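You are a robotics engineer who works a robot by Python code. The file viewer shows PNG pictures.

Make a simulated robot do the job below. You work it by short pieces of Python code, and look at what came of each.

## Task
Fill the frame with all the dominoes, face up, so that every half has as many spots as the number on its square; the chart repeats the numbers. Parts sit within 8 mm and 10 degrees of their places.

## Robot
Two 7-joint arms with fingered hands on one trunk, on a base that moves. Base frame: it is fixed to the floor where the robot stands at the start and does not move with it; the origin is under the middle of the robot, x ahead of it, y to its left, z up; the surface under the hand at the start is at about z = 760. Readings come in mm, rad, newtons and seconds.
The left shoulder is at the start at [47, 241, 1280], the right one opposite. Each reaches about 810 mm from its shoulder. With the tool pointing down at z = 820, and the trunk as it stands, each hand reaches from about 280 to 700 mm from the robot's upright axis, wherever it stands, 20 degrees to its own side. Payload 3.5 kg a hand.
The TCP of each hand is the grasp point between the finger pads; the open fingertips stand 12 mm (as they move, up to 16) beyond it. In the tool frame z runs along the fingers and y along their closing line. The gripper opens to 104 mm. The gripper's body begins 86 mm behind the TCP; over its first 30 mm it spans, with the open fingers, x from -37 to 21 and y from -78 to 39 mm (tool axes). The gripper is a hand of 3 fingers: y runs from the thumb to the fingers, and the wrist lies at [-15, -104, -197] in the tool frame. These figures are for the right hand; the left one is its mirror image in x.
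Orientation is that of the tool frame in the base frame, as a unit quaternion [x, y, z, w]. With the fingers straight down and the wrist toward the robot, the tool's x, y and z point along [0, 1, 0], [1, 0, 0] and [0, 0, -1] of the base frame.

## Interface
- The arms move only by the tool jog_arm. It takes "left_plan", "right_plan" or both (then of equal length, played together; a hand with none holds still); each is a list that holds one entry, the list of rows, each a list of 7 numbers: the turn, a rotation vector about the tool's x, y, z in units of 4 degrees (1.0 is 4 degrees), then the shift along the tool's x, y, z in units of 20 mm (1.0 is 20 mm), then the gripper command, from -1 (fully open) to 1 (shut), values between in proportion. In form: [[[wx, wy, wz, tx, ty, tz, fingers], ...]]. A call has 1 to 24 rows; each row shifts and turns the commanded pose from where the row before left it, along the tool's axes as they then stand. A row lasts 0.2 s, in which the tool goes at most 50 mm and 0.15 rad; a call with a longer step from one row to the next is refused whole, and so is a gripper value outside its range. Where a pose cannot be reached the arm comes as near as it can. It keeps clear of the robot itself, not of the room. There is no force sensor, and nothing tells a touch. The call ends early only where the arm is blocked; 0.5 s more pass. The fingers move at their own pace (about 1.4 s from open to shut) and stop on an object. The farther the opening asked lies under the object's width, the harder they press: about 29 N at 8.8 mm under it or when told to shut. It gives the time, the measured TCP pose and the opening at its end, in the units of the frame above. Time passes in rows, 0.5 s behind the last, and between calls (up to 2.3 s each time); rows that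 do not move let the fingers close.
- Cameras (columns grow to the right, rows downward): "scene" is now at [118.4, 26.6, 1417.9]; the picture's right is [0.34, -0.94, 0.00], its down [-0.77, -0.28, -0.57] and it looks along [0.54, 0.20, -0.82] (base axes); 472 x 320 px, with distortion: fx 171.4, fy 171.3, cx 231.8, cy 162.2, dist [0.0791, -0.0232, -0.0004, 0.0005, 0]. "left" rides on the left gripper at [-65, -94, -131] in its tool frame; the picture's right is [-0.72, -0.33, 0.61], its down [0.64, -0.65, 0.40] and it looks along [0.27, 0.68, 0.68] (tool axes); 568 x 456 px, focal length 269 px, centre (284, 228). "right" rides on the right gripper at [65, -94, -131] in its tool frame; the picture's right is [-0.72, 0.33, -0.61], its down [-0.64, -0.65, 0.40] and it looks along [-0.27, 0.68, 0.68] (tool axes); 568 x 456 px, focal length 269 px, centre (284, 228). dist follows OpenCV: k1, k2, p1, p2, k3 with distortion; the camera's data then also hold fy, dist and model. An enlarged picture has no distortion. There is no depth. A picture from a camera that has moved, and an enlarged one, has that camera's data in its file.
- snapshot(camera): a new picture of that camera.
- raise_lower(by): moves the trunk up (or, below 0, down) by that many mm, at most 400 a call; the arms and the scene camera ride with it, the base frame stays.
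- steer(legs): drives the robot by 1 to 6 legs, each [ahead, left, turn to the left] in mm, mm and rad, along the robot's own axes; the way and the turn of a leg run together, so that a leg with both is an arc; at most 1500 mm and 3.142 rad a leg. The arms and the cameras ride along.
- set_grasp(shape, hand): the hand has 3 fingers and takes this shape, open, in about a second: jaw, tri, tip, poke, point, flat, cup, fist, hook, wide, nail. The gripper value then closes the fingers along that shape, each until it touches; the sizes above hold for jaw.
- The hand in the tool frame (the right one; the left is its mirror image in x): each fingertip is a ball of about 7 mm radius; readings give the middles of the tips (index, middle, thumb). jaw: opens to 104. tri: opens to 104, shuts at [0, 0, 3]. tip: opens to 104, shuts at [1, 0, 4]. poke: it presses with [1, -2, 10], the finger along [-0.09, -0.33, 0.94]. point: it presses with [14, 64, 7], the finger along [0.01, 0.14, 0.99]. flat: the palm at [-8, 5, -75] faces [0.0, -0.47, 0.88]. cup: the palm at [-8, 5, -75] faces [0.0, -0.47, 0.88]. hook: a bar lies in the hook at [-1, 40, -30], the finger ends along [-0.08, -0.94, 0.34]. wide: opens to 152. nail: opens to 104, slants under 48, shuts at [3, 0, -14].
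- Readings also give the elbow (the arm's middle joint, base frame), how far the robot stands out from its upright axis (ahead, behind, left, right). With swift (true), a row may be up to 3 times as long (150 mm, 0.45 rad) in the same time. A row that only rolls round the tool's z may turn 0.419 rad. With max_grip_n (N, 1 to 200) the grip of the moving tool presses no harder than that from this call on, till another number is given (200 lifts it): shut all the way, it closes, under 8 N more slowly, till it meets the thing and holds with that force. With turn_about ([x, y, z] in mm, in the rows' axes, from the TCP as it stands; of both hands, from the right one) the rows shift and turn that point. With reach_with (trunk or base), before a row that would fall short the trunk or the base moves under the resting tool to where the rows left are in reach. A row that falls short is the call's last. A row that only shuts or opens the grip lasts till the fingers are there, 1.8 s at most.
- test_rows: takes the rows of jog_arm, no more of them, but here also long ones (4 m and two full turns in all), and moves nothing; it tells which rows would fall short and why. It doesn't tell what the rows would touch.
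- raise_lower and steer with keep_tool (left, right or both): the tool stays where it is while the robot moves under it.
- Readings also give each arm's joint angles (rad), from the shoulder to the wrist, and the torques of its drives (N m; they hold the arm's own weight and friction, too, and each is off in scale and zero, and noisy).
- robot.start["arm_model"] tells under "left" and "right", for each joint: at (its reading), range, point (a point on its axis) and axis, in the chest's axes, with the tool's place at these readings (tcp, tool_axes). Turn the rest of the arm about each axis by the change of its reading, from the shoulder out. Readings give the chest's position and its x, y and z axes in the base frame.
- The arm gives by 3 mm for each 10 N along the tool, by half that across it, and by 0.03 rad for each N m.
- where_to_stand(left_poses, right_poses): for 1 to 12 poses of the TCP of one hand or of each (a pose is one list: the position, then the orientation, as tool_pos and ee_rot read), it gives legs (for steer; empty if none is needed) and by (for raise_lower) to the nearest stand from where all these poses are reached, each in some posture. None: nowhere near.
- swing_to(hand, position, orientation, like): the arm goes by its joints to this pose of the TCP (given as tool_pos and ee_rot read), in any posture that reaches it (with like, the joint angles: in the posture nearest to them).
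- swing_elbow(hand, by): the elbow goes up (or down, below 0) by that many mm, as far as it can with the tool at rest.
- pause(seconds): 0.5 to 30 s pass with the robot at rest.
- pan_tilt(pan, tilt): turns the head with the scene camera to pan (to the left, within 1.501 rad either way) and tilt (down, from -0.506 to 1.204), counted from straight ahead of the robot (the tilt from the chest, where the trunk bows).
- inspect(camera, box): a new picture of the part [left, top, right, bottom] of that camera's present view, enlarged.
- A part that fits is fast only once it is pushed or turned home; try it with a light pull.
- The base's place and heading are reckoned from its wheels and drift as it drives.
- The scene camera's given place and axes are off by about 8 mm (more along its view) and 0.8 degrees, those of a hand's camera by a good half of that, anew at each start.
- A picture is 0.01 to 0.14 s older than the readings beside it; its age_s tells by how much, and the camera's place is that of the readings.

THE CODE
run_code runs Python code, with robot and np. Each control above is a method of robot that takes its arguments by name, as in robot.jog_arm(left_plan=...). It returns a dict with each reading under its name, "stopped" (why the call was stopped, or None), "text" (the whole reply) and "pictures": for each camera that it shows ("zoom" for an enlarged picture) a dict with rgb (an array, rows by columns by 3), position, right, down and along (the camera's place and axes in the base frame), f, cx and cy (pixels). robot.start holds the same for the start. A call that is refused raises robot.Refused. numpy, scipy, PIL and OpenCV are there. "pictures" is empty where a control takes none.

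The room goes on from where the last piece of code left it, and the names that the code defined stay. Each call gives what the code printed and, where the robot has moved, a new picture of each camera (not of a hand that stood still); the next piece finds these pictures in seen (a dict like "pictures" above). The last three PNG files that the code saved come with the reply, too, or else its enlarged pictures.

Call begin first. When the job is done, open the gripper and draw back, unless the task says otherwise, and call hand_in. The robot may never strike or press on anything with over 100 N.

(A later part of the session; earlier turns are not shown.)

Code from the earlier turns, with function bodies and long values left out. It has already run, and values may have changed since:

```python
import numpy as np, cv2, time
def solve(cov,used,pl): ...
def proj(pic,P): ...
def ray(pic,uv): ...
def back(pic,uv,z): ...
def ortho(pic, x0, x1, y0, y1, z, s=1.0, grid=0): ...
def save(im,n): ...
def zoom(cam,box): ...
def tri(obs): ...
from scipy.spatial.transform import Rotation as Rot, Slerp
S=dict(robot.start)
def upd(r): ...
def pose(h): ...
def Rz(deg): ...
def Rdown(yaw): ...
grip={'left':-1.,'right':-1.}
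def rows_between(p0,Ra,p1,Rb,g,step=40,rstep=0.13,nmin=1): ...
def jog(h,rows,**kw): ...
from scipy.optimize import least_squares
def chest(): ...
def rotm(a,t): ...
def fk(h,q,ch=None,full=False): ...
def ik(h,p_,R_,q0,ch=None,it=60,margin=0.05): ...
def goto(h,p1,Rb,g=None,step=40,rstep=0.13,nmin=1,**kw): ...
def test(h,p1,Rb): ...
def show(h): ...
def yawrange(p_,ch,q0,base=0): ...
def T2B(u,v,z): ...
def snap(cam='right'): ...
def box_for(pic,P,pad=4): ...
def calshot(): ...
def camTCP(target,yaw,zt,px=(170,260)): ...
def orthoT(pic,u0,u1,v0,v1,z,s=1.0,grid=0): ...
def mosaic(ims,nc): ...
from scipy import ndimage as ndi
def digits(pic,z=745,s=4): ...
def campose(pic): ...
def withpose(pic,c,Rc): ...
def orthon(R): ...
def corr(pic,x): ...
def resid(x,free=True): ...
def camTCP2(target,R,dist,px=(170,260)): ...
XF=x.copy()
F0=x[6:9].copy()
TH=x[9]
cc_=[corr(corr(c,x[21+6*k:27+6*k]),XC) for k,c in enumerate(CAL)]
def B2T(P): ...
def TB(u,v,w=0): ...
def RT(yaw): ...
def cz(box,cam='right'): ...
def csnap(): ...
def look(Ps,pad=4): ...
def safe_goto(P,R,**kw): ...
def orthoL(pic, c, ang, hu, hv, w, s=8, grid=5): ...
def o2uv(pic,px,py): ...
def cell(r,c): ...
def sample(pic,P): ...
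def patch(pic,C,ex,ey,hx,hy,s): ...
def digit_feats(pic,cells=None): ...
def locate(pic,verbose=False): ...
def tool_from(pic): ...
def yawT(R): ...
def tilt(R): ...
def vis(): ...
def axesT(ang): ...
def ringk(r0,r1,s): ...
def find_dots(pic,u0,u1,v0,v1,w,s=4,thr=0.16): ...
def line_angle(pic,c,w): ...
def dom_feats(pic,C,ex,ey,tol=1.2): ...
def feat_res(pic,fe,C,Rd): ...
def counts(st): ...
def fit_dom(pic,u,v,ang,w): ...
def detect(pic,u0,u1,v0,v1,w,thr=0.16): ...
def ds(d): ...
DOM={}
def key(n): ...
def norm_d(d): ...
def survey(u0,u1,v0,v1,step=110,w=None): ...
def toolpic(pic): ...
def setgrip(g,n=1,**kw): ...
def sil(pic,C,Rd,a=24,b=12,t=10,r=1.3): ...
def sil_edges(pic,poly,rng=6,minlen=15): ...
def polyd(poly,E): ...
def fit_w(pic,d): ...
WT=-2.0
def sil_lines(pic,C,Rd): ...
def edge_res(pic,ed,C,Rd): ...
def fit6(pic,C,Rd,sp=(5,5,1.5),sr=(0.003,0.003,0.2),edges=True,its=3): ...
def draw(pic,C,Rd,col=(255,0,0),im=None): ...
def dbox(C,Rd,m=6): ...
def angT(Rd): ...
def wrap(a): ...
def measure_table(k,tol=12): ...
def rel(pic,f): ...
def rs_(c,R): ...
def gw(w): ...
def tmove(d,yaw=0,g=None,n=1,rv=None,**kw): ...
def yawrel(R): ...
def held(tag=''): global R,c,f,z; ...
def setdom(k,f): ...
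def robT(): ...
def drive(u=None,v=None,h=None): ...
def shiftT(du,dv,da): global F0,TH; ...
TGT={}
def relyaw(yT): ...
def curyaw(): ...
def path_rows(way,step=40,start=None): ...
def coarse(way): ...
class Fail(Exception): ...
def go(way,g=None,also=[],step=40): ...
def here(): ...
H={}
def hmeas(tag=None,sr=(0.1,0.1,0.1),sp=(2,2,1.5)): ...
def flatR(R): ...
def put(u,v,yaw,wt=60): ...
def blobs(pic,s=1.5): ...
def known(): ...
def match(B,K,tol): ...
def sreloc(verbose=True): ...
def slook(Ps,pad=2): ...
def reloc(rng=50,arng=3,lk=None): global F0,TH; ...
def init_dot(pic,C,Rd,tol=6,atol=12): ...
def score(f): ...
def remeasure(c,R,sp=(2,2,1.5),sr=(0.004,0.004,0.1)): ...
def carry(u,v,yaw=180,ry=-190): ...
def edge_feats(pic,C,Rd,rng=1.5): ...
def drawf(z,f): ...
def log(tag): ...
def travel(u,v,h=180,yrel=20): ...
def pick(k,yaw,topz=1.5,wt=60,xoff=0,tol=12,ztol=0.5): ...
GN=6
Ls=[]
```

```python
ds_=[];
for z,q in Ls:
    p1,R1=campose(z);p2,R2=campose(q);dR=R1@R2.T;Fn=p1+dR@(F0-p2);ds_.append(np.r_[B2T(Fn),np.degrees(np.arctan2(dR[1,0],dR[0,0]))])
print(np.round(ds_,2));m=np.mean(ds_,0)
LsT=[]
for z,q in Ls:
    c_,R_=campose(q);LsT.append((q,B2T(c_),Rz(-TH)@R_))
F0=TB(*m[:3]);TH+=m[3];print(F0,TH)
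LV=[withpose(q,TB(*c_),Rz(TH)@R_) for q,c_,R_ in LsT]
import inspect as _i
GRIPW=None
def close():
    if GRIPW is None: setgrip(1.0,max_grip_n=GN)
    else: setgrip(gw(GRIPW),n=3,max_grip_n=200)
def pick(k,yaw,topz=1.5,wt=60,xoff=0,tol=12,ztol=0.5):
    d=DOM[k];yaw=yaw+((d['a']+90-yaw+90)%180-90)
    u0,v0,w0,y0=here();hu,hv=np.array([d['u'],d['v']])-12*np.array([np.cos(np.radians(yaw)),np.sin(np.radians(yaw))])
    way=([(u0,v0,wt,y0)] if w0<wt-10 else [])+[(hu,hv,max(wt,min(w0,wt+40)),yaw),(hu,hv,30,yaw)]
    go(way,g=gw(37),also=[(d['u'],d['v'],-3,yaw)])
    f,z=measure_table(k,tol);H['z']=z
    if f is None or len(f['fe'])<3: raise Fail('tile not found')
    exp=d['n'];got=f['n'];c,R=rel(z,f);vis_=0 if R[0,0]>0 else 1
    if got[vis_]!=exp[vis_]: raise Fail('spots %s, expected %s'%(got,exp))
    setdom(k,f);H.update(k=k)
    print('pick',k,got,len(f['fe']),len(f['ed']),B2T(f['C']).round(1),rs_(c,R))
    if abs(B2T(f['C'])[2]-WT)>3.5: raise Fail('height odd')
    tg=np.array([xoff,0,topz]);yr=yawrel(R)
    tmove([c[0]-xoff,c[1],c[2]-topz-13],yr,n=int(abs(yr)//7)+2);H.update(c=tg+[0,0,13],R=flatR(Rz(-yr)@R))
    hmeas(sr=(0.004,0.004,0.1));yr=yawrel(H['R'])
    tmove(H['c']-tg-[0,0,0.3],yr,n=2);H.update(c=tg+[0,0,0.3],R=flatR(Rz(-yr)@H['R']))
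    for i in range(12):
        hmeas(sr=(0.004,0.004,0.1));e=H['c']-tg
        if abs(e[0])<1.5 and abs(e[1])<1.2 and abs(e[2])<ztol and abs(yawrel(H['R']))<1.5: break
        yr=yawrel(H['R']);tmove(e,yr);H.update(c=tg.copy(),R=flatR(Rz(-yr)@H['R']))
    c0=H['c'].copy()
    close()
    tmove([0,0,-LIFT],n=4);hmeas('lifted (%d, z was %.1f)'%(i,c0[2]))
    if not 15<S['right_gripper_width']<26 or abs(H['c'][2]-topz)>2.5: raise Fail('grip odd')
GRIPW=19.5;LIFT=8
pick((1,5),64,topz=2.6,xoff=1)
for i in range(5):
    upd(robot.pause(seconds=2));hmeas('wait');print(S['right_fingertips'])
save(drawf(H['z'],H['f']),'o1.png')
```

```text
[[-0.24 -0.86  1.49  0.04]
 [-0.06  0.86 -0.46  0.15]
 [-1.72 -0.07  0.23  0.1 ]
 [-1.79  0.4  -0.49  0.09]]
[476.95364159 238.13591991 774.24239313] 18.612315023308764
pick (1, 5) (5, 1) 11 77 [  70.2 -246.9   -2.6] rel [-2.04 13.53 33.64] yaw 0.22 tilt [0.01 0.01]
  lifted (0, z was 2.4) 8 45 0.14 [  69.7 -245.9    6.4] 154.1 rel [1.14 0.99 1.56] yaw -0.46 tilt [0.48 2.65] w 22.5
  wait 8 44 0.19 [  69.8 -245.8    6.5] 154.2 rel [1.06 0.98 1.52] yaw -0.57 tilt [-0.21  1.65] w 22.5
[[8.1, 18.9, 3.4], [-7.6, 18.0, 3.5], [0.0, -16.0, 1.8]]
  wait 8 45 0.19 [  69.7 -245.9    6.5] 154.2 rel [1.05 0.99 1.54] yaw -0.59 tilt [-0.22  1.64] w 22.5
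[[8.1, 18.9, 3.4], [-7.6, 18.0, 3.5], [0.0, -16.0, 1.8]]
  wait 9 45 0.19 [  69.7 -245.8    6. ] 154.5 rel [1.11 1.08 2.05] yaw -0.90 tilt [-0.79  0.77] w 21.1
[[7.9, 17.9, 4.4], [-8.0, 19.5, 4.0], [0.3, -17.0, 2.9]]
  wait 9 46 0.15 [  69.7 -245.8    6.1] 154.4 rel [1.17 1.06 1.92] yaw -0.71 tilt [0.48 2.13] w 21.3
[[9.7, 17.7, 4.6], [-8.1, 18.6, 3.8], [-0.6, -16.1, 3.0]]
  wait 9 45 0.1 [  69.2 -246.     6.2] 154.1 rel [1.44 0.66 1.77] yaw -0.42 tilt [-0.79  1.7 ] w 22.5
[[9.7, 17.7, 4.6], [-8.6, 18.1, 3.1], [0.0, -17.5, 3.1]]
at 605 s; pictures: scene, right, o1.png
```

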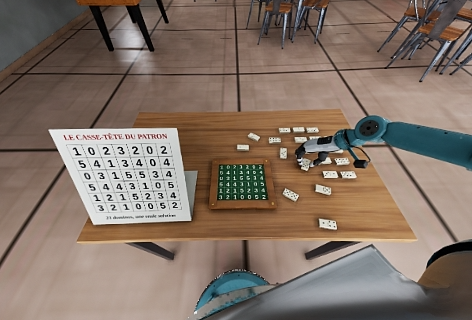

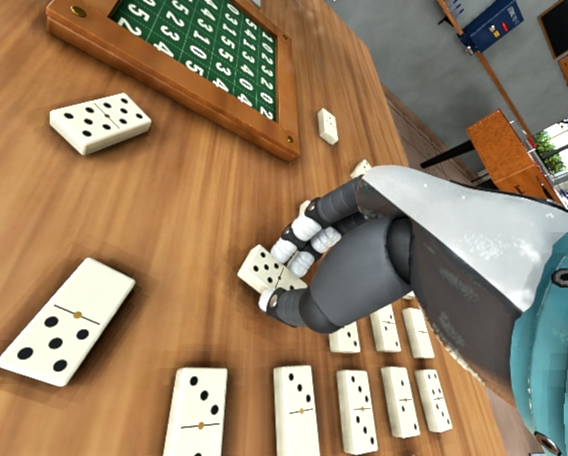

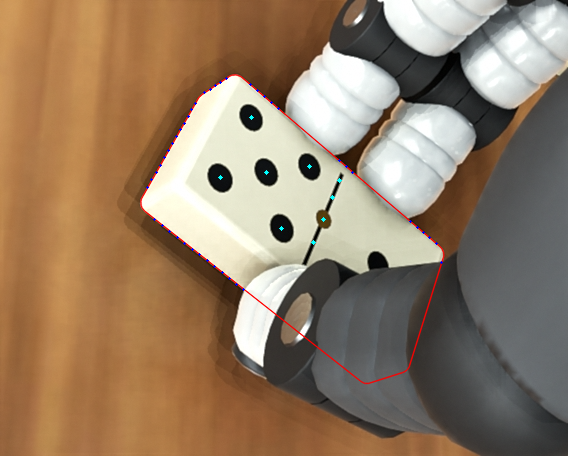

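```python
PL={}   # placed tiles: k -> [u,v,a]
WTOP=11.0
def pin_feat(pic,P):
    ex,ey=axesT(0);im,ok,X,Y=patch(pic,TB(*P),ex,ey,8,8,5)
    if not ok.all(): return None
    q=(im[...,1]-im[...,2])/(im[...,0]+20)-(im[...,0]-im[...,1])/(im[...,0]+20)
    q=ndi.gaussian_filter(q,1.5);d=np.hypot(X,Y);hi=np.median(q[d<2]);lo=np.median(q[d>6.5])
    if hi<lo+0.12: return None
    L,n=ndi.label(q>(hi+lo)/2);k=L[L.shape[0]//2,L.shape[1]//2];m=ndi.binary_fill_holes(L==k)
    if k==0 or not 35<m.sum()/25<70 or (m&(d>7.8)).any(): return None
    return proj(pic,TB(P[0]+X[m].mean(),P[1]+Y[m].mean(),P[2]))
# old calibrated views in today's frame
def old2new(q):
    c_,R_=campose(q);Ro=Rz(XF[9]);return withpose(q,TB(*((c_-XF[6:9])@Ro)),Rz(TH)@Ro.T@R_)
ALLV=LV+[old2new(q) for q in cc_]
PINS=[]
for a in(-1,1):
    for b in(-1,1):
        P=np.array([a*86.5,b*99,5.]);ob=[(q,pin_feat(q,P)) for q in ALLV];ob=[o for o in ob if o[1] is not None]
        if len(ob)>=2:
            Pp,res=tri(ob);print(a,b,len(ob),B2T(Pp).round(2),np.abs(res).max())
        else: print(a,b,len(ob))
def placed_pose(p_): return TB(p_[0],p_[1],WTOP),Rz(TH+p_[2])
def covered():
    s_=set()
    for k in PL: s_|=set(TGT[k]['cells'])
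    return s_
def scene_fit(z,sp=0.2,loose=(),verbose=False):
    free={(r,c) for r in range(6) for c in range(7)}-covered()
    e=np.zeros(6);cur={k:np.array(v,float) for k,v in PL.items()}
    for it in range(3):
        q=corr(z,e);df=digit_feats(q,free);FE={}
        if it>0 or len(df)<4:
            for k in PL:
                C,Rd=placed_pose(cur[k]);uv=proj(q,C)
                if not(-60<uv[0]<630 and -60<uv[1]<520): continue
                if it<2 and (k in loose or (it==0)): C,Rd=init_dot(q,C,Rd,tol=5 if k in loose else 3.5,atol=10 if k in loose else 2)
                fe,st=dom_feats(q,C,Rd[:,0],Rd[:,1])
                if len(fe)>=2: FE[k]=fe
        pf=[(TB(*P),pin_feat(q,P)) for P in PINS];pf=[a for a in pf if a[1] is not None]
        ks=list(FE);P=np.array([a for a,b in df+pf]).reshape(-1,3);U=np.array([b for a,b in df+pf]).reshape(-1,2)
        sg=np.r_[[0.08]*len(df),[0.2]*len(pf)][:,None]*z['f']/np.linalg.norm(P-z['position'],axis=1)[:,None]
        def rs(y):
            q=corr(z,y[:6]);o=[((proj(q,P)-U)/sg).ravel()]
            for i,k in enumerate(ks):
                d=y[6+3*i:9+3*i];o.append(feat_res(q,FE[k],*placed_pose(PL[k]+d))/0.06);o.append(d/(np.array([5,5,8]) if k in loose else np.array([sp,sp,2*sp])))
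            o.append(y[:6]/np.array([1.2,1.2,1.2,.002,.002,.002]));return np.concatenate(o)
        y0=np.r_[e,np.concatenate([cur[k]-PL[k] for k in ks]) if ks else []]
        so=least_squares(rs,y0,loss='soft_l1',x_scale=np.r_[1,1,1,.003,.003,.003,np.ones(3*len(ks))]);e=so.x[:6]
        for i,k in enumerate(ks): cur[k]=PL[k]+so.x[6+3*i:9+3*i]
    info=dict(nd=len(df),npin=len(pf),nf={TGT[k]['name']:len(FE[k]) for k in ks},rms=float(np.sqrt(np.mean(so.fun**2))),e=e,cur={k:cur[k] for k in ks},FE=FE)
    if verbose: print('   fit digits',info['nd'],'pins',info['npin'],info['nf'],'rms %.2f'%info['rms'],e.round(4))
    return e,info
def frame_box(u,v,h=75):
    return [TB(a,b,5) for a in(max(-93,u-h-25),min(93,u+h-15)) for b in(max(-105,v-h-25),min(105,v+h-15))]
def held_in_frame(verbose=False):
    s=csnap();p_,R_=tool_from(s);t=B2T(p_)
    zF=cz(box_for(s,frame_box(t[0],t[1]),0));e,info=scene_fit(zF,verbose=verbose)
    f=hmeas(sp=(1,1,0.5),sr=(0.03,0.03,0.05));q=corr(zF,e);p_,R_=tool_from(q)
    H.update(zF=q,info=info,tool=(p_,R_));C=p_+R_@H['c'];Rd=R_@H['R']
    return B2T(C),Rz(-TH)@Rd,B2T(p_)
print(TGT[(1,5)])
tmove([0,0,-40],n=2)
go([(49.5,74.3,60,90),(49.5,73.5,28,90)])
C,Rd,pt=held_in_frame(True);print(C.round(2),np.degrees(np.arctan2(Rd[1,0],Rd[0,0])),np.degrees(Rd[:2,2]).round(2),pt.round(2))
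save(np.hstack([drawf(H['z'],H['f']),H['zF']['rgb']]),'o1.png')
```

```text
-1 -1 1
-1 1 0
1 -1 6 [ 86.46 -99.55   5.5 ] 1.4
1 1 6 [86.47 98.99  5.42] 0.2
{'name': 'A', 'u': np.float64(49.50666730381812), 'v': np.float64(74.26000095572718), 'a': 180, 'vert': True, 'cells': ((0, 0), (1, 0))}
   fit digits 24 pins 0 {} rms 1.06 [ 0.471   0.7373 -0.6509 -0.001  -0.0014 -0.0014]
[48.71 73.14 26.27] -179.17166793088407 [-0.63  0.22] [50.08 72.53 28.6 ]
at 609 s; pictures: scene, right, o1.png
```

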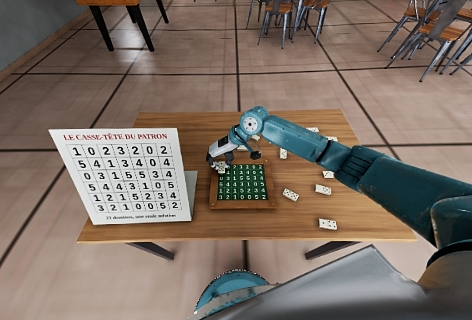

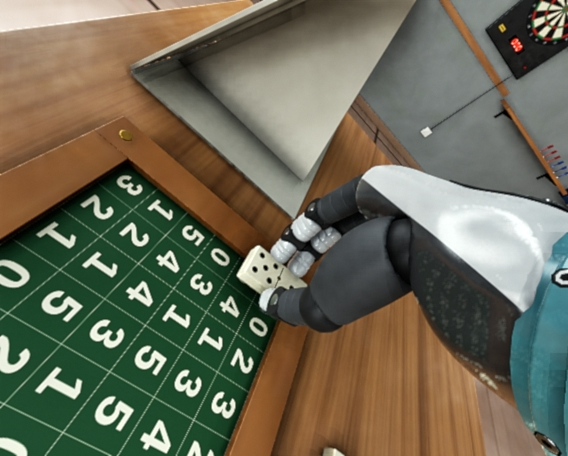

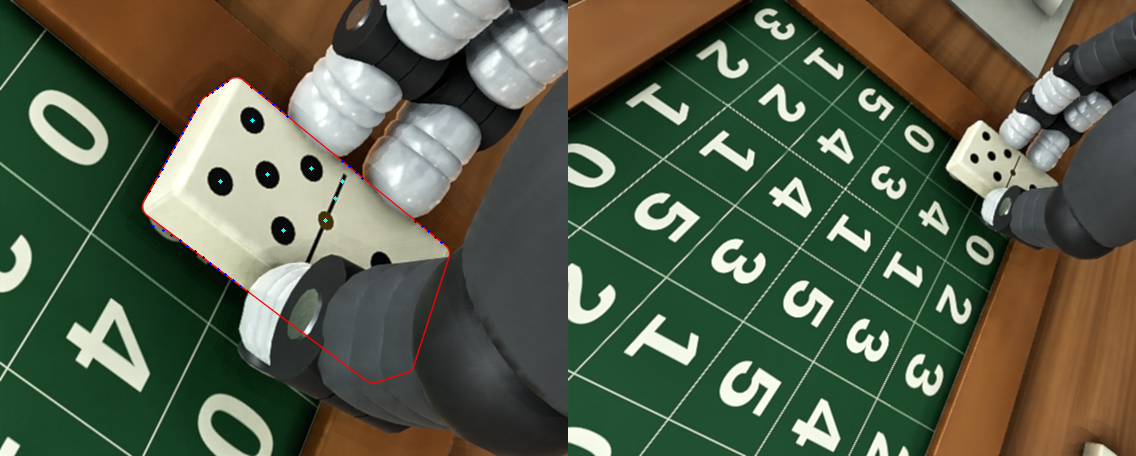

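```python
PINS=[(86.47,-99.55,5.45),(86.47,98.99,5.45),(-86.75,-99.55,5.45),(-86.75,98.99,5.45)]
UF,UN,VL,VR=74.2,-74.55,86.5,-86.9
def herr(u,v,a):
    C,Rd,pt=held_in_frame();B=C-5.5*Rd[:,2]
    return np.array([u-B[0],v-B[1]]),wrap(a-np.degrees(np.arctan2(Rd[1,0],Rd[0,0]))),C,Rd,pt
def tdelta(d,yaw=0,n=1,about=None):
    """move by d in frame axes, turn by yaw about the vertical"""
    Rt=pose('right')[1];return tmove(Rt.T@Rz(TH)@np.array(d,float),rv=Rt.T@[0,0,yaw],n=n)
def servo(u,v,a,wtcp,tol=(0.4,0.4),atol=0.6,wtol=0.6,nmax=10,gain=0.9,verbose=True):
    for i in range(nmax+1):
        e,da,C,Rd,pt=herr(u,v,a);dw=wtcp-pt[2]
        if abs(da)>20: raise Fail('angle off by %.0f'%da)
        ok=abs(e[0])<tol[0] and abs(e[1])<tol[1] and abs(da)<atol and abs(dw)<wtol
        if verbose and (ok or verbose>1 or i==nmax): print('   servo',i,'err',e.round(2),'ang %.2f'%da,'tcp w %.1f'%pt[2],'bottom %.1f'%(C[2]-11),'tilt',np.degrees(Rd[:2,2]).round(1),'in hand',H['c'].round(1),len(H['f']['fe']),len(H['f']['ed']),'OK' if ok else '')
        if ok or i==nmax: return ok
        d=np.r_[e*gain,dw];tdelta(d,da*gain if abs(da)>0.25 else 0,n=1+int(np.linalg.norm(d)//6))
servo(49.2,73.7,180,20,tol=(0.7,0.7),wtol=1,verbose=2)
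servo(49.2,73.7,180,16.0,verbose=2)
save(np.hstack([drawf(H['z'],H['f']),H['zF']['rgb']]),'o1.png')
```

```text
servo 0 err [0.4 0.5] ang -0.83 tcp w 28.6 bottom 15.2 tilt [-0.6  0.1] in hand [1.3 0.7 2.4] 8 45 
   servo 1 err [ 0.49 -0.32] ang -0.02 tcp w 18.9 bottom 5.2 tilt [ 0.9 -0.4] in hand [1.3 0.8 2.7] 8 45 
   servo 2 err [-0.73 -0.  ] ang -0.52 tcp w 19.7 bottom 5.9 tilt [-0.5 -1.2] in hand [1.2 0.4 2.9] 9 47 
   servo 3 err [0.23 0.77] ang 1.60 tcp w 19.7 bottom 5.6 tilt [ 0.3 -1.3] in hand [1.2 0.6 3.1] 8 47 
   servo 4 err [-0.35  0.29] ang -0.25 tcp w 20.4 bottom 5.9 tilt [-0.4 -3. ] in hand [1.  0.2 3.5] 8 47 OK
   servo 0 err [-0.36  0.25] ang -0.26 tcp w 20.4 bottom 5.8 tilt [-0.4 -3.1] in hand [1.  0.2 3.6] 8 47 
   servo 1 err [-0.24  0.29] ang -0.69 tcp w 15.5 bottom 0.9 tilt [ 0.8 -1.4] in hand [1.  0.5 3.6] 9 47 
   servo 2 err [ 0.68 -0.04] ang 0.20 tcp w 16.1 bottom 1.5 tilt [ 0.5 -3. ] in hand [1.2 0.4 3.6] 8 48 
   servo 3 err [-0.47  0.22] ang 0.50 tcp w 16.2 bottom 0.9 tilt [-0.2 -5.8] in hand [1.1 0.  4.4] 8 45 
   servo 4 err [-0.48  0.11] ang 0.47 tcp w 16.4 bottom 0.7 tilt [-0.1 -5.6] in hand [1.1 0.1 4.7] 8 48 
   servo 5 err [-0.3  -0.72] ang -0.09 tcp w 16.1 bottom 0.5 tilt [-0.1 -4.6] in hand [0.7 0.  4.6] 8 49 
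   servo 6 err [-0.27 -0.69] ang -0.14 tcp w 16.0 bottom 0.4 tilt [-0.1 -4.5] in hand [0.6 0.1 4.5] 8 47 
   servo 7 err [ 1.11 -0.16] ang -0.78 tcp w 16.3 bottom 0.7 tilt [ 0.  -5.6] in hand [0.7 0.2 4.6] 8 46 
   servo 8 err [ 0.76 -0.35] ang -0.38 tcp w 15.9 bottom 0.4 tilt [-0.  -4.5] in hand [1.  0.3 4.5] 8 48 
   servo 9 err [-0.24  0.32] ang 0.65 tcp w 16.1 bottom 0.5 tilt [-0.1 -5. ] in hand [1.1 0.3 4.6] 8 46 
   servo 10 err [-0.38 -0.02] ang 0.76 tcp w 15.7 bottom 0.2 tilt [-0.1 -3.5] in hand [1.2 0.2 4.5] 8 48
at 617 s; pictures: scene, right, o1.png
```

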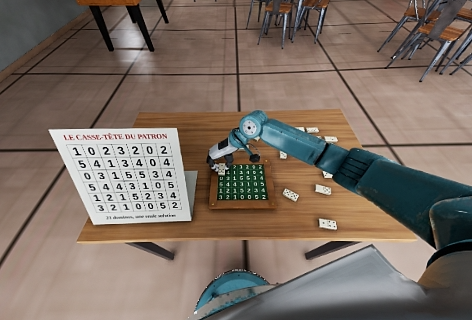

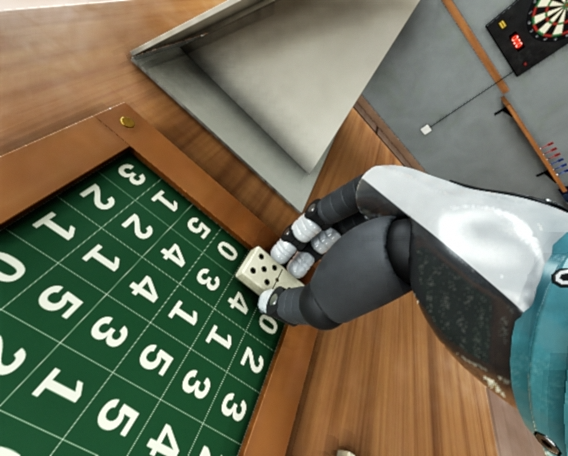

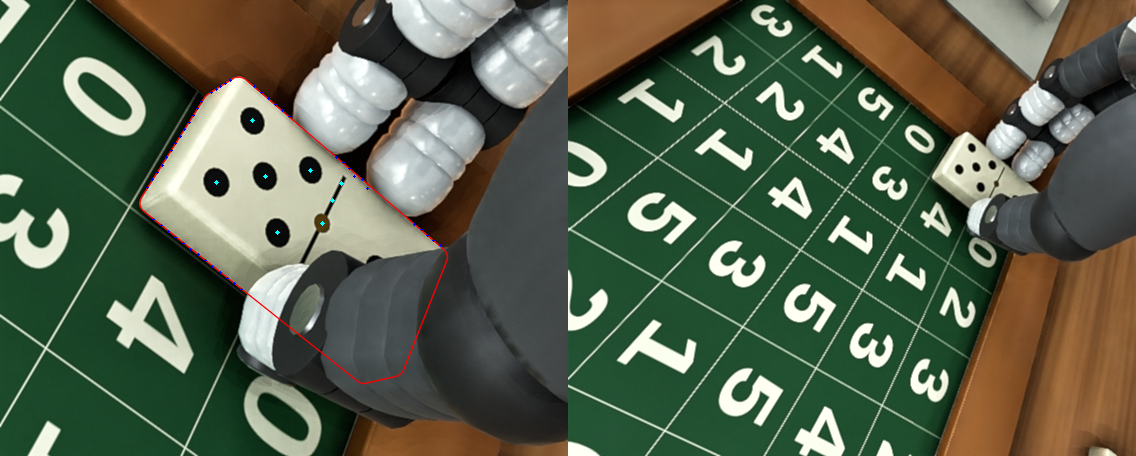

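```python
def release(k,w=32,lift=14):
    C=H['tool'][0]+H['tool'][1]@H['c'];t=B2T(C);a=angT(H['tool'][1]@H['R'])
    setgrip(gw(w));PL[k]=np.array([t[0],t[1],a]);H['k']=None;H['rel']=PL[k].copy()
    tmove([0,0,-lift],n=3)
def gaps(k):
    def corners(p_): R=Rz(p_[2])[:2,:2];return np.array([[i*24,j*12] for i in(-1,1) for j in(-1,1)])@R.T+p_[:2]
    c=corners(PL[k]);return c[:,0].max(),c[:,0].min(),c[:,1].max(),c[:,1].min()
def check(k,verbose=True):
    """measure the placed tiles from where the hand is; tile k also in 6 dof"""
    s=csnap();zF=cz(box_for(s,frame_box(*PL[k][:2]),0));e,info=scene_fit(zF,sp=0.3,loose=(k,),verbose=verbose)
    for j,v in info['cur'].items():
        if len(info['FE'][j])>=4 or j==k: PL[j]=v
    C,Rd=placed_pose(PL[k]);q0=corr(s,e);z=corr(cz(box_for(s,dbox(C,Rd,8))),e)
    C1,R1=init_dot(z,C,Rd,tol=4);f=fit6(z,C1,R1,(2,2,2),(0.1,0.1,0.1),its=4)
    H['zc']=drawf(z,f) if f else z['rgb'];H['zF']=corr(zF,e)
    if f is None: print('  no 6-dof fit');return None
    t=B2T(f['C']);tl=np.degrees((Rz(-TH)@f['R'])[:2,2])
    print('  %s at'%TGT[k]['name'],PL[k].round(2),'| 6dof',t.round(2),round(angT(f['R']),2),'tilt',tl.round(1),len(f['fe']),len(f['ed']),f['n'],'| extent',np.round(gaps(k),1))
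    return t,tl
release((1,5));print(H['rel'])
tmove([-8,-14,-6]);check((1,5));save(np.hstack([H['zc'],H['zF']['rgb']]),'o1.png')
go([(60,60,50,120)]);check((1,5))
go([(60,50,50,55)]);check((1,5))
```

```text
[ 49.57202753  73.38080522 179.24422504]
   fit digits 24 pins 0 {'A': 10} rms 1.09 [-0.256  -0.3104 -0.7584 -0.0009 -0.0012 -0.0007]
  A at [ 49.23  73.83 179.6 ] | 6dof [49.56 74.06 10.66] 179.51 tilt [-0.2  0.4] 11 87 (5, 1) | extent [73.3 25.1 86.  61.7]
   fit digits 26 pins 0 {'A': 11} rms 0.76 [-0.5195  0.3289 -1.0567  0.0004  0.0006 -0.0005]
  A at [ 49.3   73.81 179.61] | 6dof [49.46 74.14 10.73] 179.61 tilt [-0.1  0.3] 11 72 (5, 1) | extent [73.4 25.2 86.  61.6]
   fit digits 23 pins 1 {'A': 10} rms 0.79 [ 0.5557 -0.6218 -0.6285 -0.0015  0.0025  0.    ]
  A at [ 49.21  73.85 179.67] | 6dof [49.98 74.14  9.93] 179.51 tilt [-0.5  0.1] 11 94 (5, 1) | extent [73.3 25.1 86.  61.7]
at 624 s; pictures: scene, right, o1.png
```

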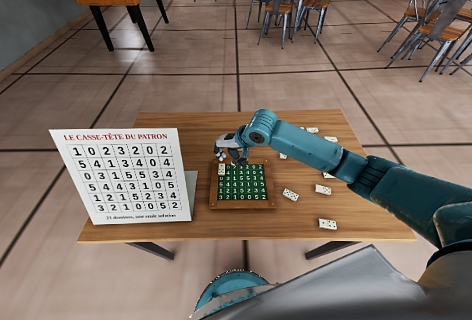

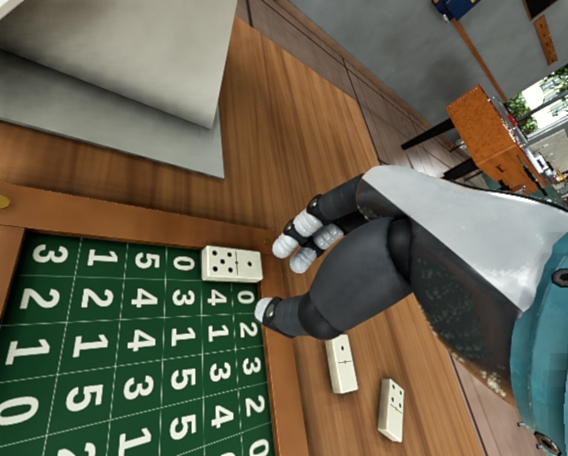

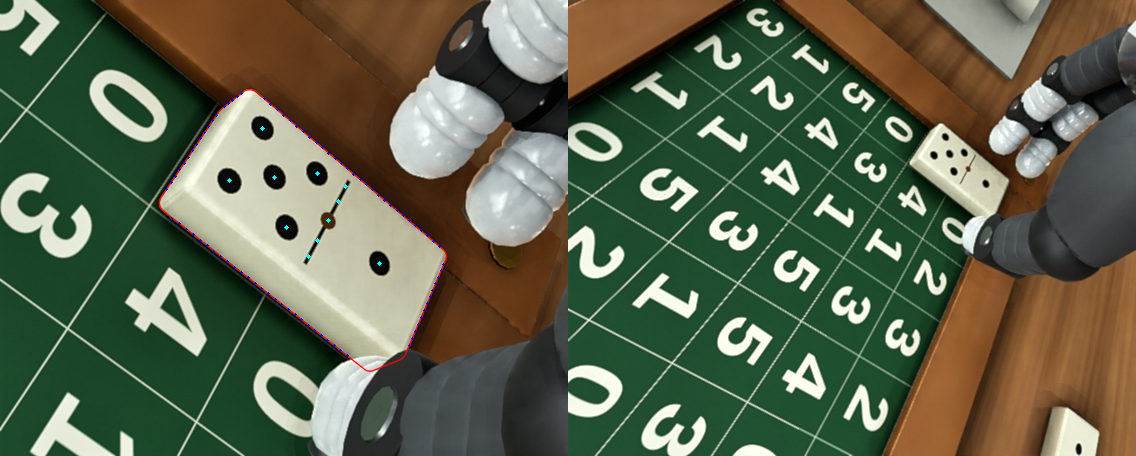

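```python
def plan(k,g=(0.9,0.9)):
    t=TGT[k];hu,hv=(24,12) if t['vert'] else (12,24)
    far,near,left,right=UF,UN,VL,VR
    for j in PL:
        if j==k: continue
        tj=TGT[j];ju,jv=(24,12) if tj['vert'] else (12,24);e=gaps(j)
        if abs(tj['v']-t['v'])<hv+jv-5:
            if tj['u']>t['u']: far=min(far,e[1])
            else: near=max(near,e[0])
        if abs(tj['u']-t['u'])<hu+ju-5:
            if tj['v']>t['v']: left=min(left,e[3])
            else: right=max(right,e[2])
    su,sv=far-near-2*hu,left-right-2*hv
    gu=su/2 if su<12 else g[0];gv=sv/2 if sv<12 else g[1]
    return far-gu-hu,left-gv-hv,su,sv
def obst(k,u,v,yaw):
    """highest thing under the fingertips' zones"""
    h=0
    for x_ in(-16,0,16):
        for y in(16,24,30,-16,-24,-32):
            p_=np.array([u,v])+(Rz(yaw)@[y,x_,0])[:2]
            if not(UN<p_[0]<UF and VR<p_[1]<VL): h=max(h,4.3)
            for j in PL:
                e=gaps(j)
                if j!=k and e[1]-1<p_[0]<e[0]+1 and e[3]-1<p_[1]<e[2]+1: h=11
    return h
def approach(k,yaw,g=(0.9,0.9),verbose=1):
    u,v,su,sv=plan(k,g);a=TGT[k]['a']
    if k[0]==k[1]:
        cur=angT(RT(yaw)@H['R']);a=a+180*round(wrap(cur-a)/180)
    ho=obst(k,u,v,yaw);print('place',TGT[k]['name'],k,'target %.1f %.1f slack %.1f %.1f obstacle %.1f'%(u,v,su,sv,ho))
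    u0,v0,w0,y0=here()
    go(([(u0,v0,55,y0)] if w0<50 else [])+[(u,v,55,yaw),(u,v,36,yaw)],also=[(u,v,14,yaw)])
    hmeas()
    tu=max(0.35,min(su/2-0.7,1.0)) if su<12 else 0.5;tv=max(0.35,min(sv/2-0.7,1.0)) if sv<12 else 0.5
    servo(u,v,a,23.5+H['c'][2],tol=(tu+0.2,tv+0.2),atol=1.0,wtol=0.9,nmax=6,verbose=verbose)
    wt=max(ho+11.5,11.3+H['c'][2])
    ok=servo(u,v,a,wt,tol=(tu,tv),atol=0.9,wtol=0.8,nmax=8,verbose=verbose)
    return ok
GRIPW=None;LIFT=24
pick((0,4),-37,topz=3.4,xoff=1.5)
ok=approach((0,4),90,verbose=2)
save(np.hstack([drawf(H['z'],H['f']),H['zF']['rgb']]),'o1.png')
```

```text
pick (0, 4) (4, 0) 9 55 [226.6 -61.6  -1.9] rel [-1.12 10.15 31.  ] yaw 0.06 tilt [0.28 0.29]
  lifted (0, z was 3.3) 9 36 0.26 [225.5 -59.7  20.9] 53.1 rel [ 2.35 -0.85  3.46] yaw 0.45 tilt [-0.51 -0.54] w 19.8
place B (0, 4) target 49.3 48.8 slack 100.8 124.6 obstacle 11.0
   servo 0 err [2.79 1.52] ang 1.06 tcp w 38.6 bottom 24.4 tilt [-1.1 -1. ] in hand [ 2.1 -1.4  3.3] 9 21 
   servo 1 err [0.55 0.26] ang 0.07 tcp w 26.5 bottom 12.3 tilt [-1.1 -0.9] in hand [ 2.1 -1.4  3.2] 9 36 OK
   servo 0 err [0.56 0.26] ang 0.08 tcp w 26.5 bottom 12.3 tilt [-1.1 -0.9] in hand [ 2.1 -1.4  3.2] 9 36 
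   servo 1 err [0.05 0.21] ang -0.66 tcp w 22.8 bottom 8.4 tilt [-1.9 -0.5] in hand [ 1.9 -1.3  3.4] 9 39 OK
at 637 s; pictures: scene, right, o1.png
```

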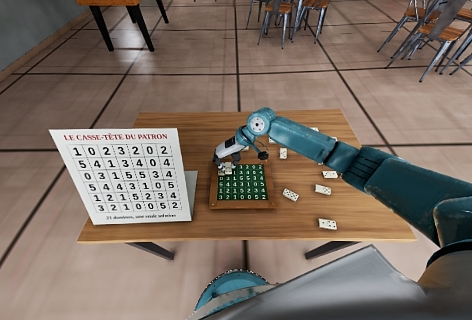

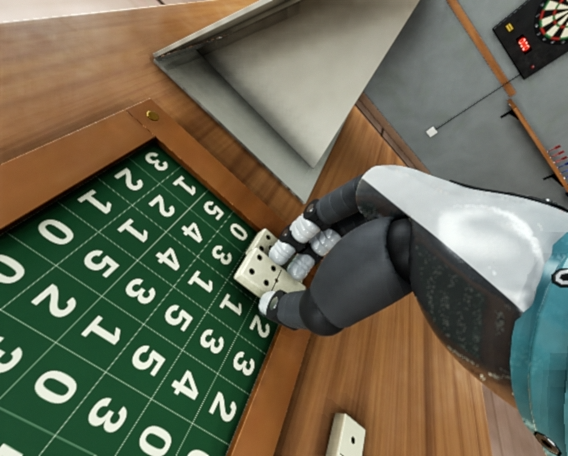

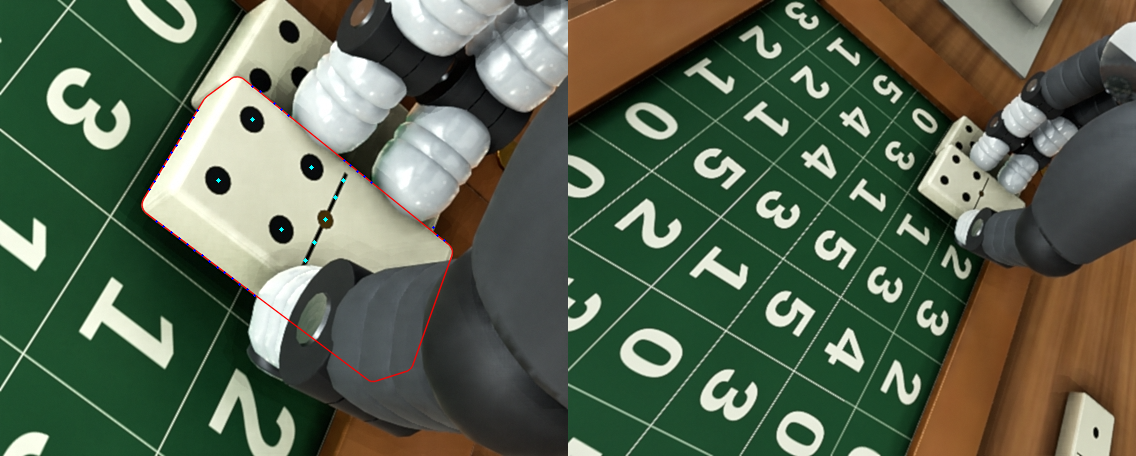

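```python
def finish(k):
    release(k);r0=H['rel']
    tmove([-6,-14,-4]);res=check(k,verbose=False);print('  moved on release',(PL[k]-r0).round(2))
    save(np.hstack([H['zc'],H['zF']['rgb']]),'o1.png')
    if res is None or abs(res[0][2]-11)>1.6 or np.abs(res[1]).max()>2.5: raise Fail('not flat')
finish((0,4));print({TGT[k]['name']:v.round(2) for k,v in PL.items()})
```

```text
B at [  49.24   48.56 -179.53] | 6dof [49.56 48.73 10.73] -179.59 tilt [-0.1  0.3] 9 81 (4, 0) | extent [73.3 25.1 60.8 36.4]
  moved on release [ 0.17  0.01 -0.19]
{'A': array([ 49.29,  74.34, 179.43]), 'B': array([  49.24,   48.56, -179.53])}
at 640 s; pictures: scene, right, o1.png
```

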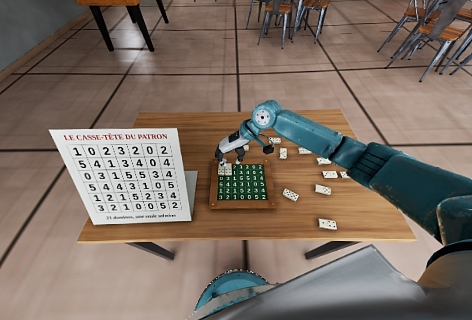

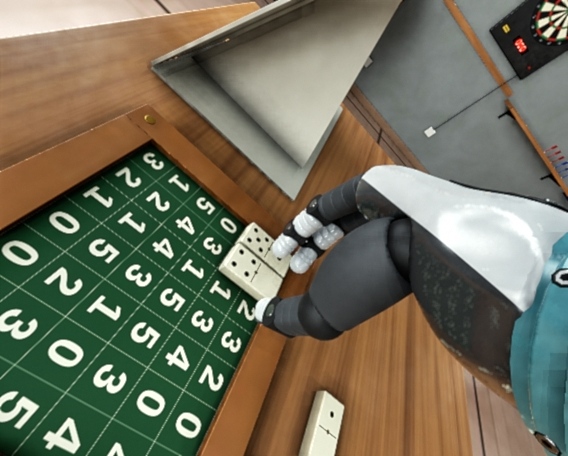

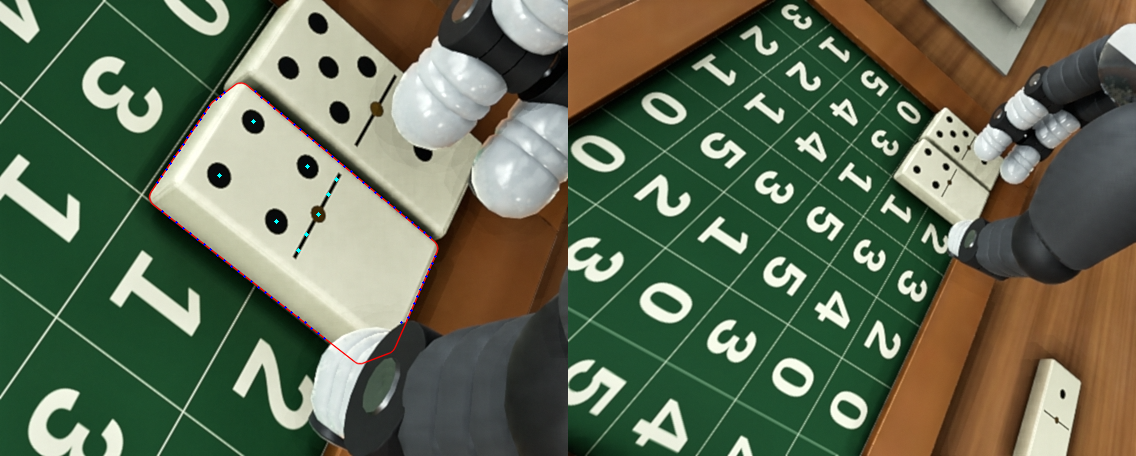

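```python
def do(k,ypick,yplace,g=(0.7,0.6),topz=3.4):
    pick(k,ypick,topz=topz,xoff=1.5)
    ok=approach(k,yplace,g)
    if not ok:
        save(np.hstack([drawf(H['z'],H['f']),H['zF']['rgb']]),'o1.png');raise Fail('servo did not settle')
    finish(k)
do((1,2),0,90)
do((3,3),0,90)
do((2,4),0,90)
print({TGT[k]['name']:v.round(2) for k,v in PL.items()})
```

```text
pick (1, 2) (2, 1) 8 66 [ 204.  -320.4   -1.6] rel [ 5.05  7.92 30.98] yaw 0.10 tilt [ 0.52 -0.11]
Traceback (most recent call last):
  File "code63", line 7, in <module>
    do((1,2),0,90)
    ~~^^^^^^^^^^^^
  File "code63", line 2, in do
    pick(k,ypick,topz=topz,xoff=1.5)
    ~~~~^^^^^^^^^^^^^^^^^^^^^^^^^^^^
  File "code57", line 37, in pick
    tmove([0,0,-LIFT],n=4);hmeas('lifted (%d, z was %.1f)'%(i,c0[2]))
                           ~~~~~^^^^^^^^^^^^^^^^^^^^^^^^^^^^^^^^^^^^^
  File "code41", line 42, in hmeas
    if f is None or len(f['fe'])+len(f['ed'])/5<4: raise Fail('tile not seen in hand')
                                                   ^^^^^^^^^^^^^^^^^^^^^^^^^^^^^^^^^^^
Fail: tile not seen in hand
at 650 s; pictures: scene, right, 1276_zoom.png, 1279_zoom.png, 1283_zoom.png
```

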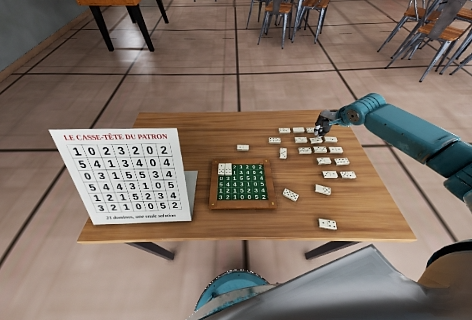

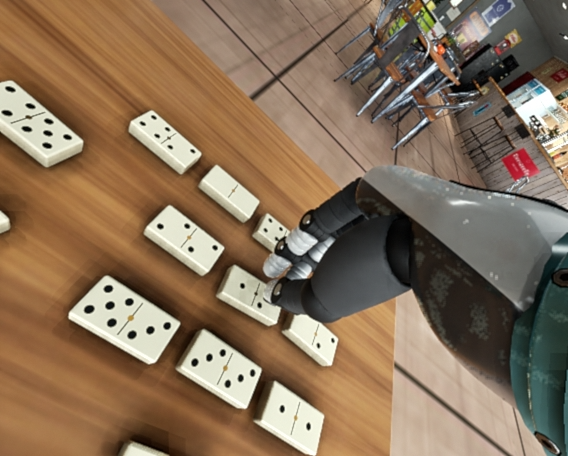

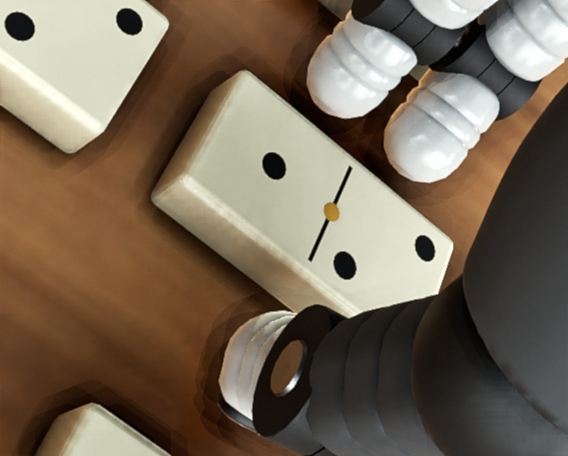

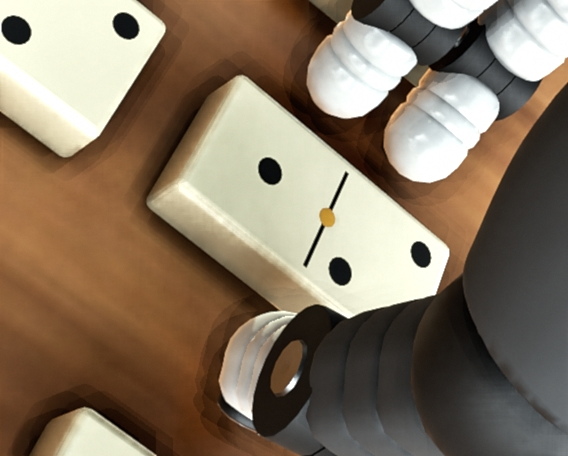

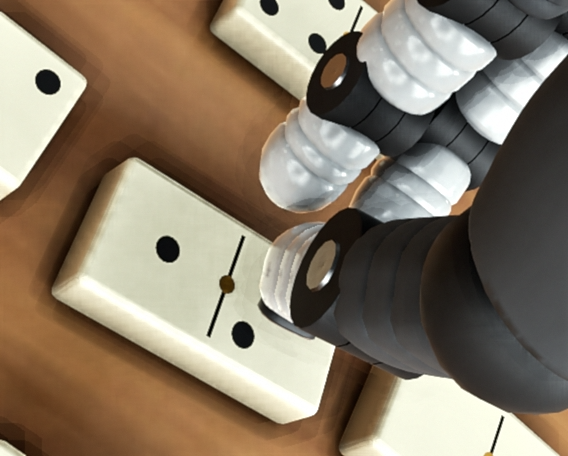

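```python
def pick(k,yaw,topz=2.1,wt=60,xoff=0,tol=12,ztol=0.5):
    d=DOM[k];yaw=yaw+((d['a']+90-yaw+90)%180-90)
    u0,v0,w0,y0=here();hu,hv=np.array([d['u'],d['v']])-12*np.array([np.cos(np.radians(yaw)),np.sin(np.radians(yaw))])
    way=([(u0,v0,wt,y0)] if w0<wt-10 else [])+[(hu,hv,max(wt,min(w0,wt+40)),yaw),(hu,hv,30,yaw)]
    go(way,g=gw(37),also=[(d['u'],d['v'],-3,yaw)])
    f,z=measure_table(k,tol);H['z']=z
    if f is None or len(f['fe'])<3: raise Fail('tile not found')
    exp=d['n'];got=f['n'];c,R=rel(z,f);vis_=0 if R[0,0]>0 else 1
    if got[vis_]!=exp[vis_]: raise Fail('spots %s, expected %s'%(got,exp))
    setdom(k,f);H.update(k=k)
    print('pick',k,got,len(f['fe']),len(f['ed']),B2T(f['C']).round(1),rs_(c,R))
    if abs(B2T(f['C'])[2]-WT)>3.5: raise Fail('height odd')
    tg=np.array([xoff,0,topz]);yr=yawrel(R)
    tmove([c[0]-xoff,c[1],c[2]-topz-13],yr,n=int(abs(yr)//7)+2);H.update(c=tg+[0,0,13],R=flatR(Rz(-yr)@R))
    hmeas(sr=(0.004,0.004,0.1));yr=yawrel(H['R'])
    tmove(H['c']-tg-[0,0,0.3],yr,n=2);H.update(c=tg+[0,0,0.3],R=flatR(Rz(-yr)@H['R']))
    for i in range(14):
        hmeas(sr=(0.004,0.004,0.1));e=H['c']-tg
        if abs(e[0])<1.5 and abs(e[1])<1.2 and abs(e[2])<ztol and abs(yawrel(H['R']))<1.5: break
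        yr=yawrel(H['R']);tmove(e,yr);H.update(c=tg.copy(),R=flatR(Rz(-yr)@H['R']))
    c0=H['c'].copy()
    close();tmove([0,0,-4],n=2);hmeas()
    if not 15<S['right_gripper_width']<26 or H['c'][2]>4.2: hmeas('odd');raise Fail('grip odd')
    tmove([0,0,-20],n=3);hmeas('lifted (%d, z was %.1f)'%(i,c0[2]))
    if not 15<S['right_gripper_width']<26 or H['c'][2]>4.5: raise Fail('grip odd')
def do(k,ypick,yplace,g=(0.7,0.6),topz=2.1):
    pick(k,ypick,topz=topz,xoff=1.0)
    ok=approach(k,yplace,g)
    if not ok:
        save(np.hstack([drawf(H['z'],H['f']),H['zF']['rgb']]),'o1.png');raise Fail('servo did not settle')
    finish(k)
H['k']=None
do((1,2),0,90)
do((3,3),0,90)
do((2,4),0,90)
print({TGT[k]['name']:v.round(2) for k,v in PL.items()})
```

```text
pick (1, 2) (2, 1) 8 58 [ 199.  -320.8   -1.9] rel [-1.99  7.81 32.63] yaw -6.89 tilt [-0.05  0.46]
  lifted (2, z was 2.5) 5 48 0.21 [ 199.  -322.9   20.5] -84.1 rel [ 1.26 -0.18  2.69] yaw 0.02 tilt [-0.79  1.55] w 21.1
place C (1, 2) target 49.5 23.8 slack 100.8 99.3 obstacle 11.0
   servo 4 err [ 0.1  -0.47] ang 0.89 tcp w 25.7 bottom 12.0 tilt [-0.8 -1.6] in hand [ 1.2 -0.9  2.7] 4 33 OK
   servo 3 err [ 0.26 -0.44] ang -0.09 tcp w 22.5 bottom 8.8 tilt [-0.8 -1.7] in hand [ 1.2 -0.9  2.7] 4 35 OK
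  C at [49.53 21.33  1.94] | 6dof [49.87 21.47 10.76] 1.88 tilt [-0.   0.3] 8 82 (2, 1) | extent [73.9 25.1 34.1  8.5]
  moved on release [ 0.37 -2.71  1.85]
pick (3, 3) (3, 3) 11 71 [ 146.4 -323.6   -1.7] rel [ 7.97  9.3  30.21] yaw 0.15 tilt [ 0.06 -0.01]
  lifted (2, z was 2.1) 7 48 0.18 [ 145.9 -324.2   20.7] -90.3 rel [ 0.74 -0.1   1.79] yaw -1.36 tilt [1.66 2.08] w 20.4
place D (3, 3) target 49.5 -4.1 slack 100.8 71.4 obstacle 11.0
   servo 2 err [ 0.32 -0.44] ang -0.16 tcp w 24.9 bottom 12.4 tilt [-1.5  2. ] in hand [ 0.4 -0.6  1.5] 7 33 OK
   servo 3 err [ 0.23 -0.34] ang -0.13 tcp w 21.8 bottom 9.3 tilt [-1.5  2. ] in hand [ 0.4 -0.6  1.5] 7 33 OK
  D at [47.41 -4.38  0.86] | 6dof [47.71 -4.33 10.87] 0.77 tilt [-0.1  0.4] 11 84 (3, 3) | extent [ 71.6  23.2   8.  -16.7]
  moved on release [-1.7  -0.84  0.73]
pick (2, 4) (4, 2) 11 72 [ 261.9 -201.3   -2. ] rel [ 2.8   8.63 36.65] yaw -0.50 tilt [ 0.01 -0.07]
  lifted (1, z was 2.3) 7 47 0.24 [ 261.2 -202.2   23.5] 91.9 rel [-0.49 -1.58  2.43] yaw -2.27 tilt [ 0.55 -1.47] w 20.0
place E (2, 4) target 49.5 -29.3 slack 100.8 46.2 obstacle 11.0
   servo 3 err [-0.45  0.61] ang -0.08 tcp w 25.1 bottom 11.7 tilt [-0.5 -1.6] in hand [-0.4 -1.4  2.4] 7 34 OK
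   servo 1 err [ 0.16 -0.16] ang -0.11 tcp w 21.9 bottom 8.5 tilt [-0.5 -1.6] in hand [-0.4 -1.4  2.4] 7 34 OK
  E at [  49.29  -30.61 -178.37] | 6dof [ 49.49 -30.63  10.97] -178.46 tilt [-0.2  0.3] 11 82 (4, 2) | extent [ 73.6  25.  -17.9 -43.3]
  moved on release [ 0.   -1.28  1.52]
{'A': array([ 49.2 ,  74.34, 179.68]), 'B': array([  49.3 ,   49.96, -180.03]), 'C': array([49.56, 21.74,  2.32]), 'D': array([47.43, -3.01,  3.83]), 'E': array([  49.29,  -30.61, -178.37])}
at 703 s; pictures: scene, right, o1.png
```

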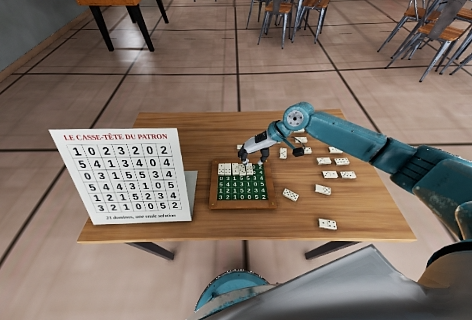

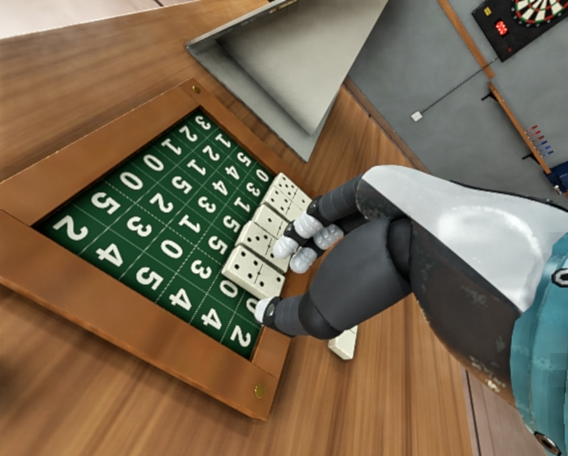

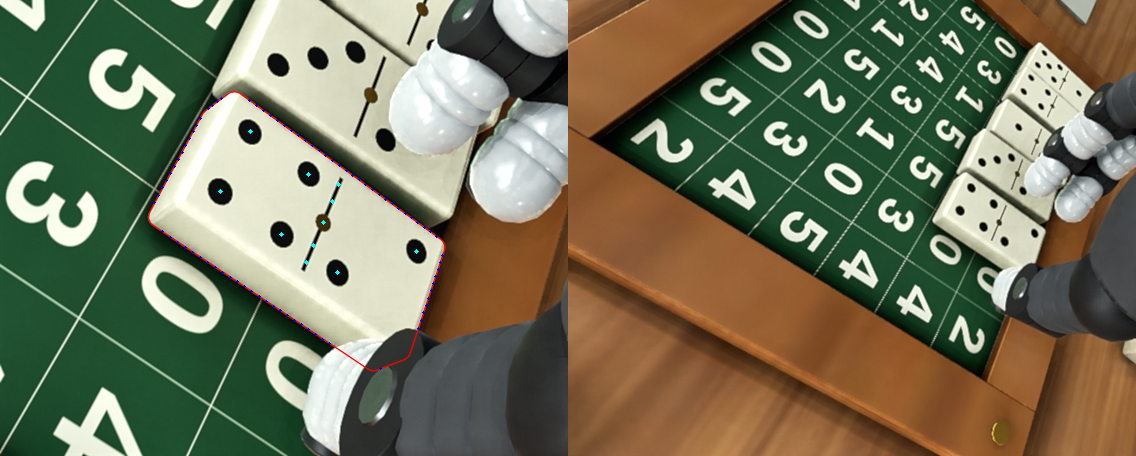

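```python
TILT=15
def Rpush(yaw):
    R=RT(yaw)@Rot.from_euler('x',-TILT,degrees=True).as_matrix()
    assert R[2,1]>0   # fingers higher than thumb
    return R
def thumb(): return np.array(S['right_fingertips'][2],float)
def goR(P,R,step=30):
    t=test('right',P,R)['text']
    if not t.startswith('every'): raise Fail('unreachable '+t[:250])
    r=goto('right',P,R,step=step)
    if r.get('stopped'): raise Fail('stopped')
def wide_box(): return [TB(a,b,5) for a in(-80,80) for b in(-92,92)]
def track(loose=(),sp=0.3,verbose=False,update=True):
    s=csnap();p_,R_=tool_from(s);t=B2T(p_)
    zF=cz(box_for(s,frame_box(t[0],t[1],85),0));e,info=scene_fit(zF,sp=sp,loose=loose,verbose=verbose)
    if update:
        for j,v in info['cur'].items():
            if len(info['FE'][j])>=4: PL[j]=v
    q=corr(zF,e);H['zF']=q;H['info']=info;p_,R_=tool_from(q);return p_,R_
def showPL(): print('  ',' '.join('%s(%.1f,%.1f,%.1f)'%(TGT[k]['name'],v[0],v[1],(v[2]+45)%90-45) for k,v in PL.items()))
BR=8.0;BW=9.8
def ball_to(u,v,w,R,n=None):
    goR(TB(u,v,w)-R@thumb(),R)
def ball_now(loose=(),update=True):
    p_,R_=track(loose,update=update);return B2T(p_+R_@thumb())
def push(k,d,goal,yaw=80,off=0,bw=BW,over=0.4,movers=None,maxit=4):
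    """push tile k along d ('u','v','-u','-v') until its centre reaches goal"""
    ax=0 if d[-1]=='u' else 1;sg=-1 if d[0]=='-' else 1;t=TGT[k];h=((24,12) if t['vert'] else (12,24))[ax]
    movers=tuple(PL) if movers is None else movers
    R=Rpush(yaw)
    if abs(grip['right']-gw(60))>0.01:
        u0,v0,w0,y0=here()
        if w0<34: tmove([0,0,-(36-w0)],n=2)
        setgrip(gw(60))
    st=PL[k][:2].copy();st[ax]-=sg*(h+BR+4.5);st[1-ax]+=off
    ball_to(st[0],st[1],27,R)
    b=ball_now();tdelta(np.r_[st,bw+0.3]-b,n=3)
    b=ball_now()
    if abs(b[2]-bw)>0.9: tdelta(np.r_[st,bw]-b);b=ball_now()
    extra=over
    for i in range(maxit):
        tg=np.r_[st,bw];tg[ax]=goal-sg*(h+BR)+sg*extra;dd=tg-b
        if i>0: dd[ax]=sg*min(sg*(goal-PL[k][ax])+0.5,2.0)
        before=PL[k][ax];keep={j:v.copy() for j,v in PL.items()}
        tdelta(dd,n=2+int(abs(dd[ax])//2.5))
        if i==0 and sg*(goal-PL[k][ax])>2.5: PL[k][ax]=goal-sg*1.0
        b=ball_now(movers)
        print('   push',t['name'],d,'ball',b.round(1),'tile',PL[k].round(2),'goal %.1f'%goal,'gap to ball centre %.1f'%(sg*(PL[k][ax]-b[ax])-h))
        if sg*(goal-PL[k][ax])<0.45 or (i>0 and abs(PL[k][ax]-before)<0.12 and sg*(PL[k][ax]-b[ax])-h<BR-0.5): break
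    bk=np.zeros(3);bk[ax]=-sg*3;tdelta(bk);tdelta([0,0,22],n=2)
    ball_now(movers);showPL()
push((2,4),'v',VL-4.5*24-0.3)
save(H['zF']['rgb'],'o1.png')
```

```text
push E v ball [ 49.1 -41.8  11. ] tile [  49.67  -22.4  -178.05] goal -21.8 gap to ball centre 7.4
   push E v ball [ 49.1 -40.8   9.6] tile [  49.65  -21.8  -178.6 ] goal -21.8 gap to ball centre 7.0
   A(49.0,74.4,-0.0) B(49.2,50.3,0.7) C(49.6,26.2,1.4) D(47.4,2.2,1.4) E(49.6,-21.8,1.4)
at 710 s; pictures: scene, right, o1.png
```

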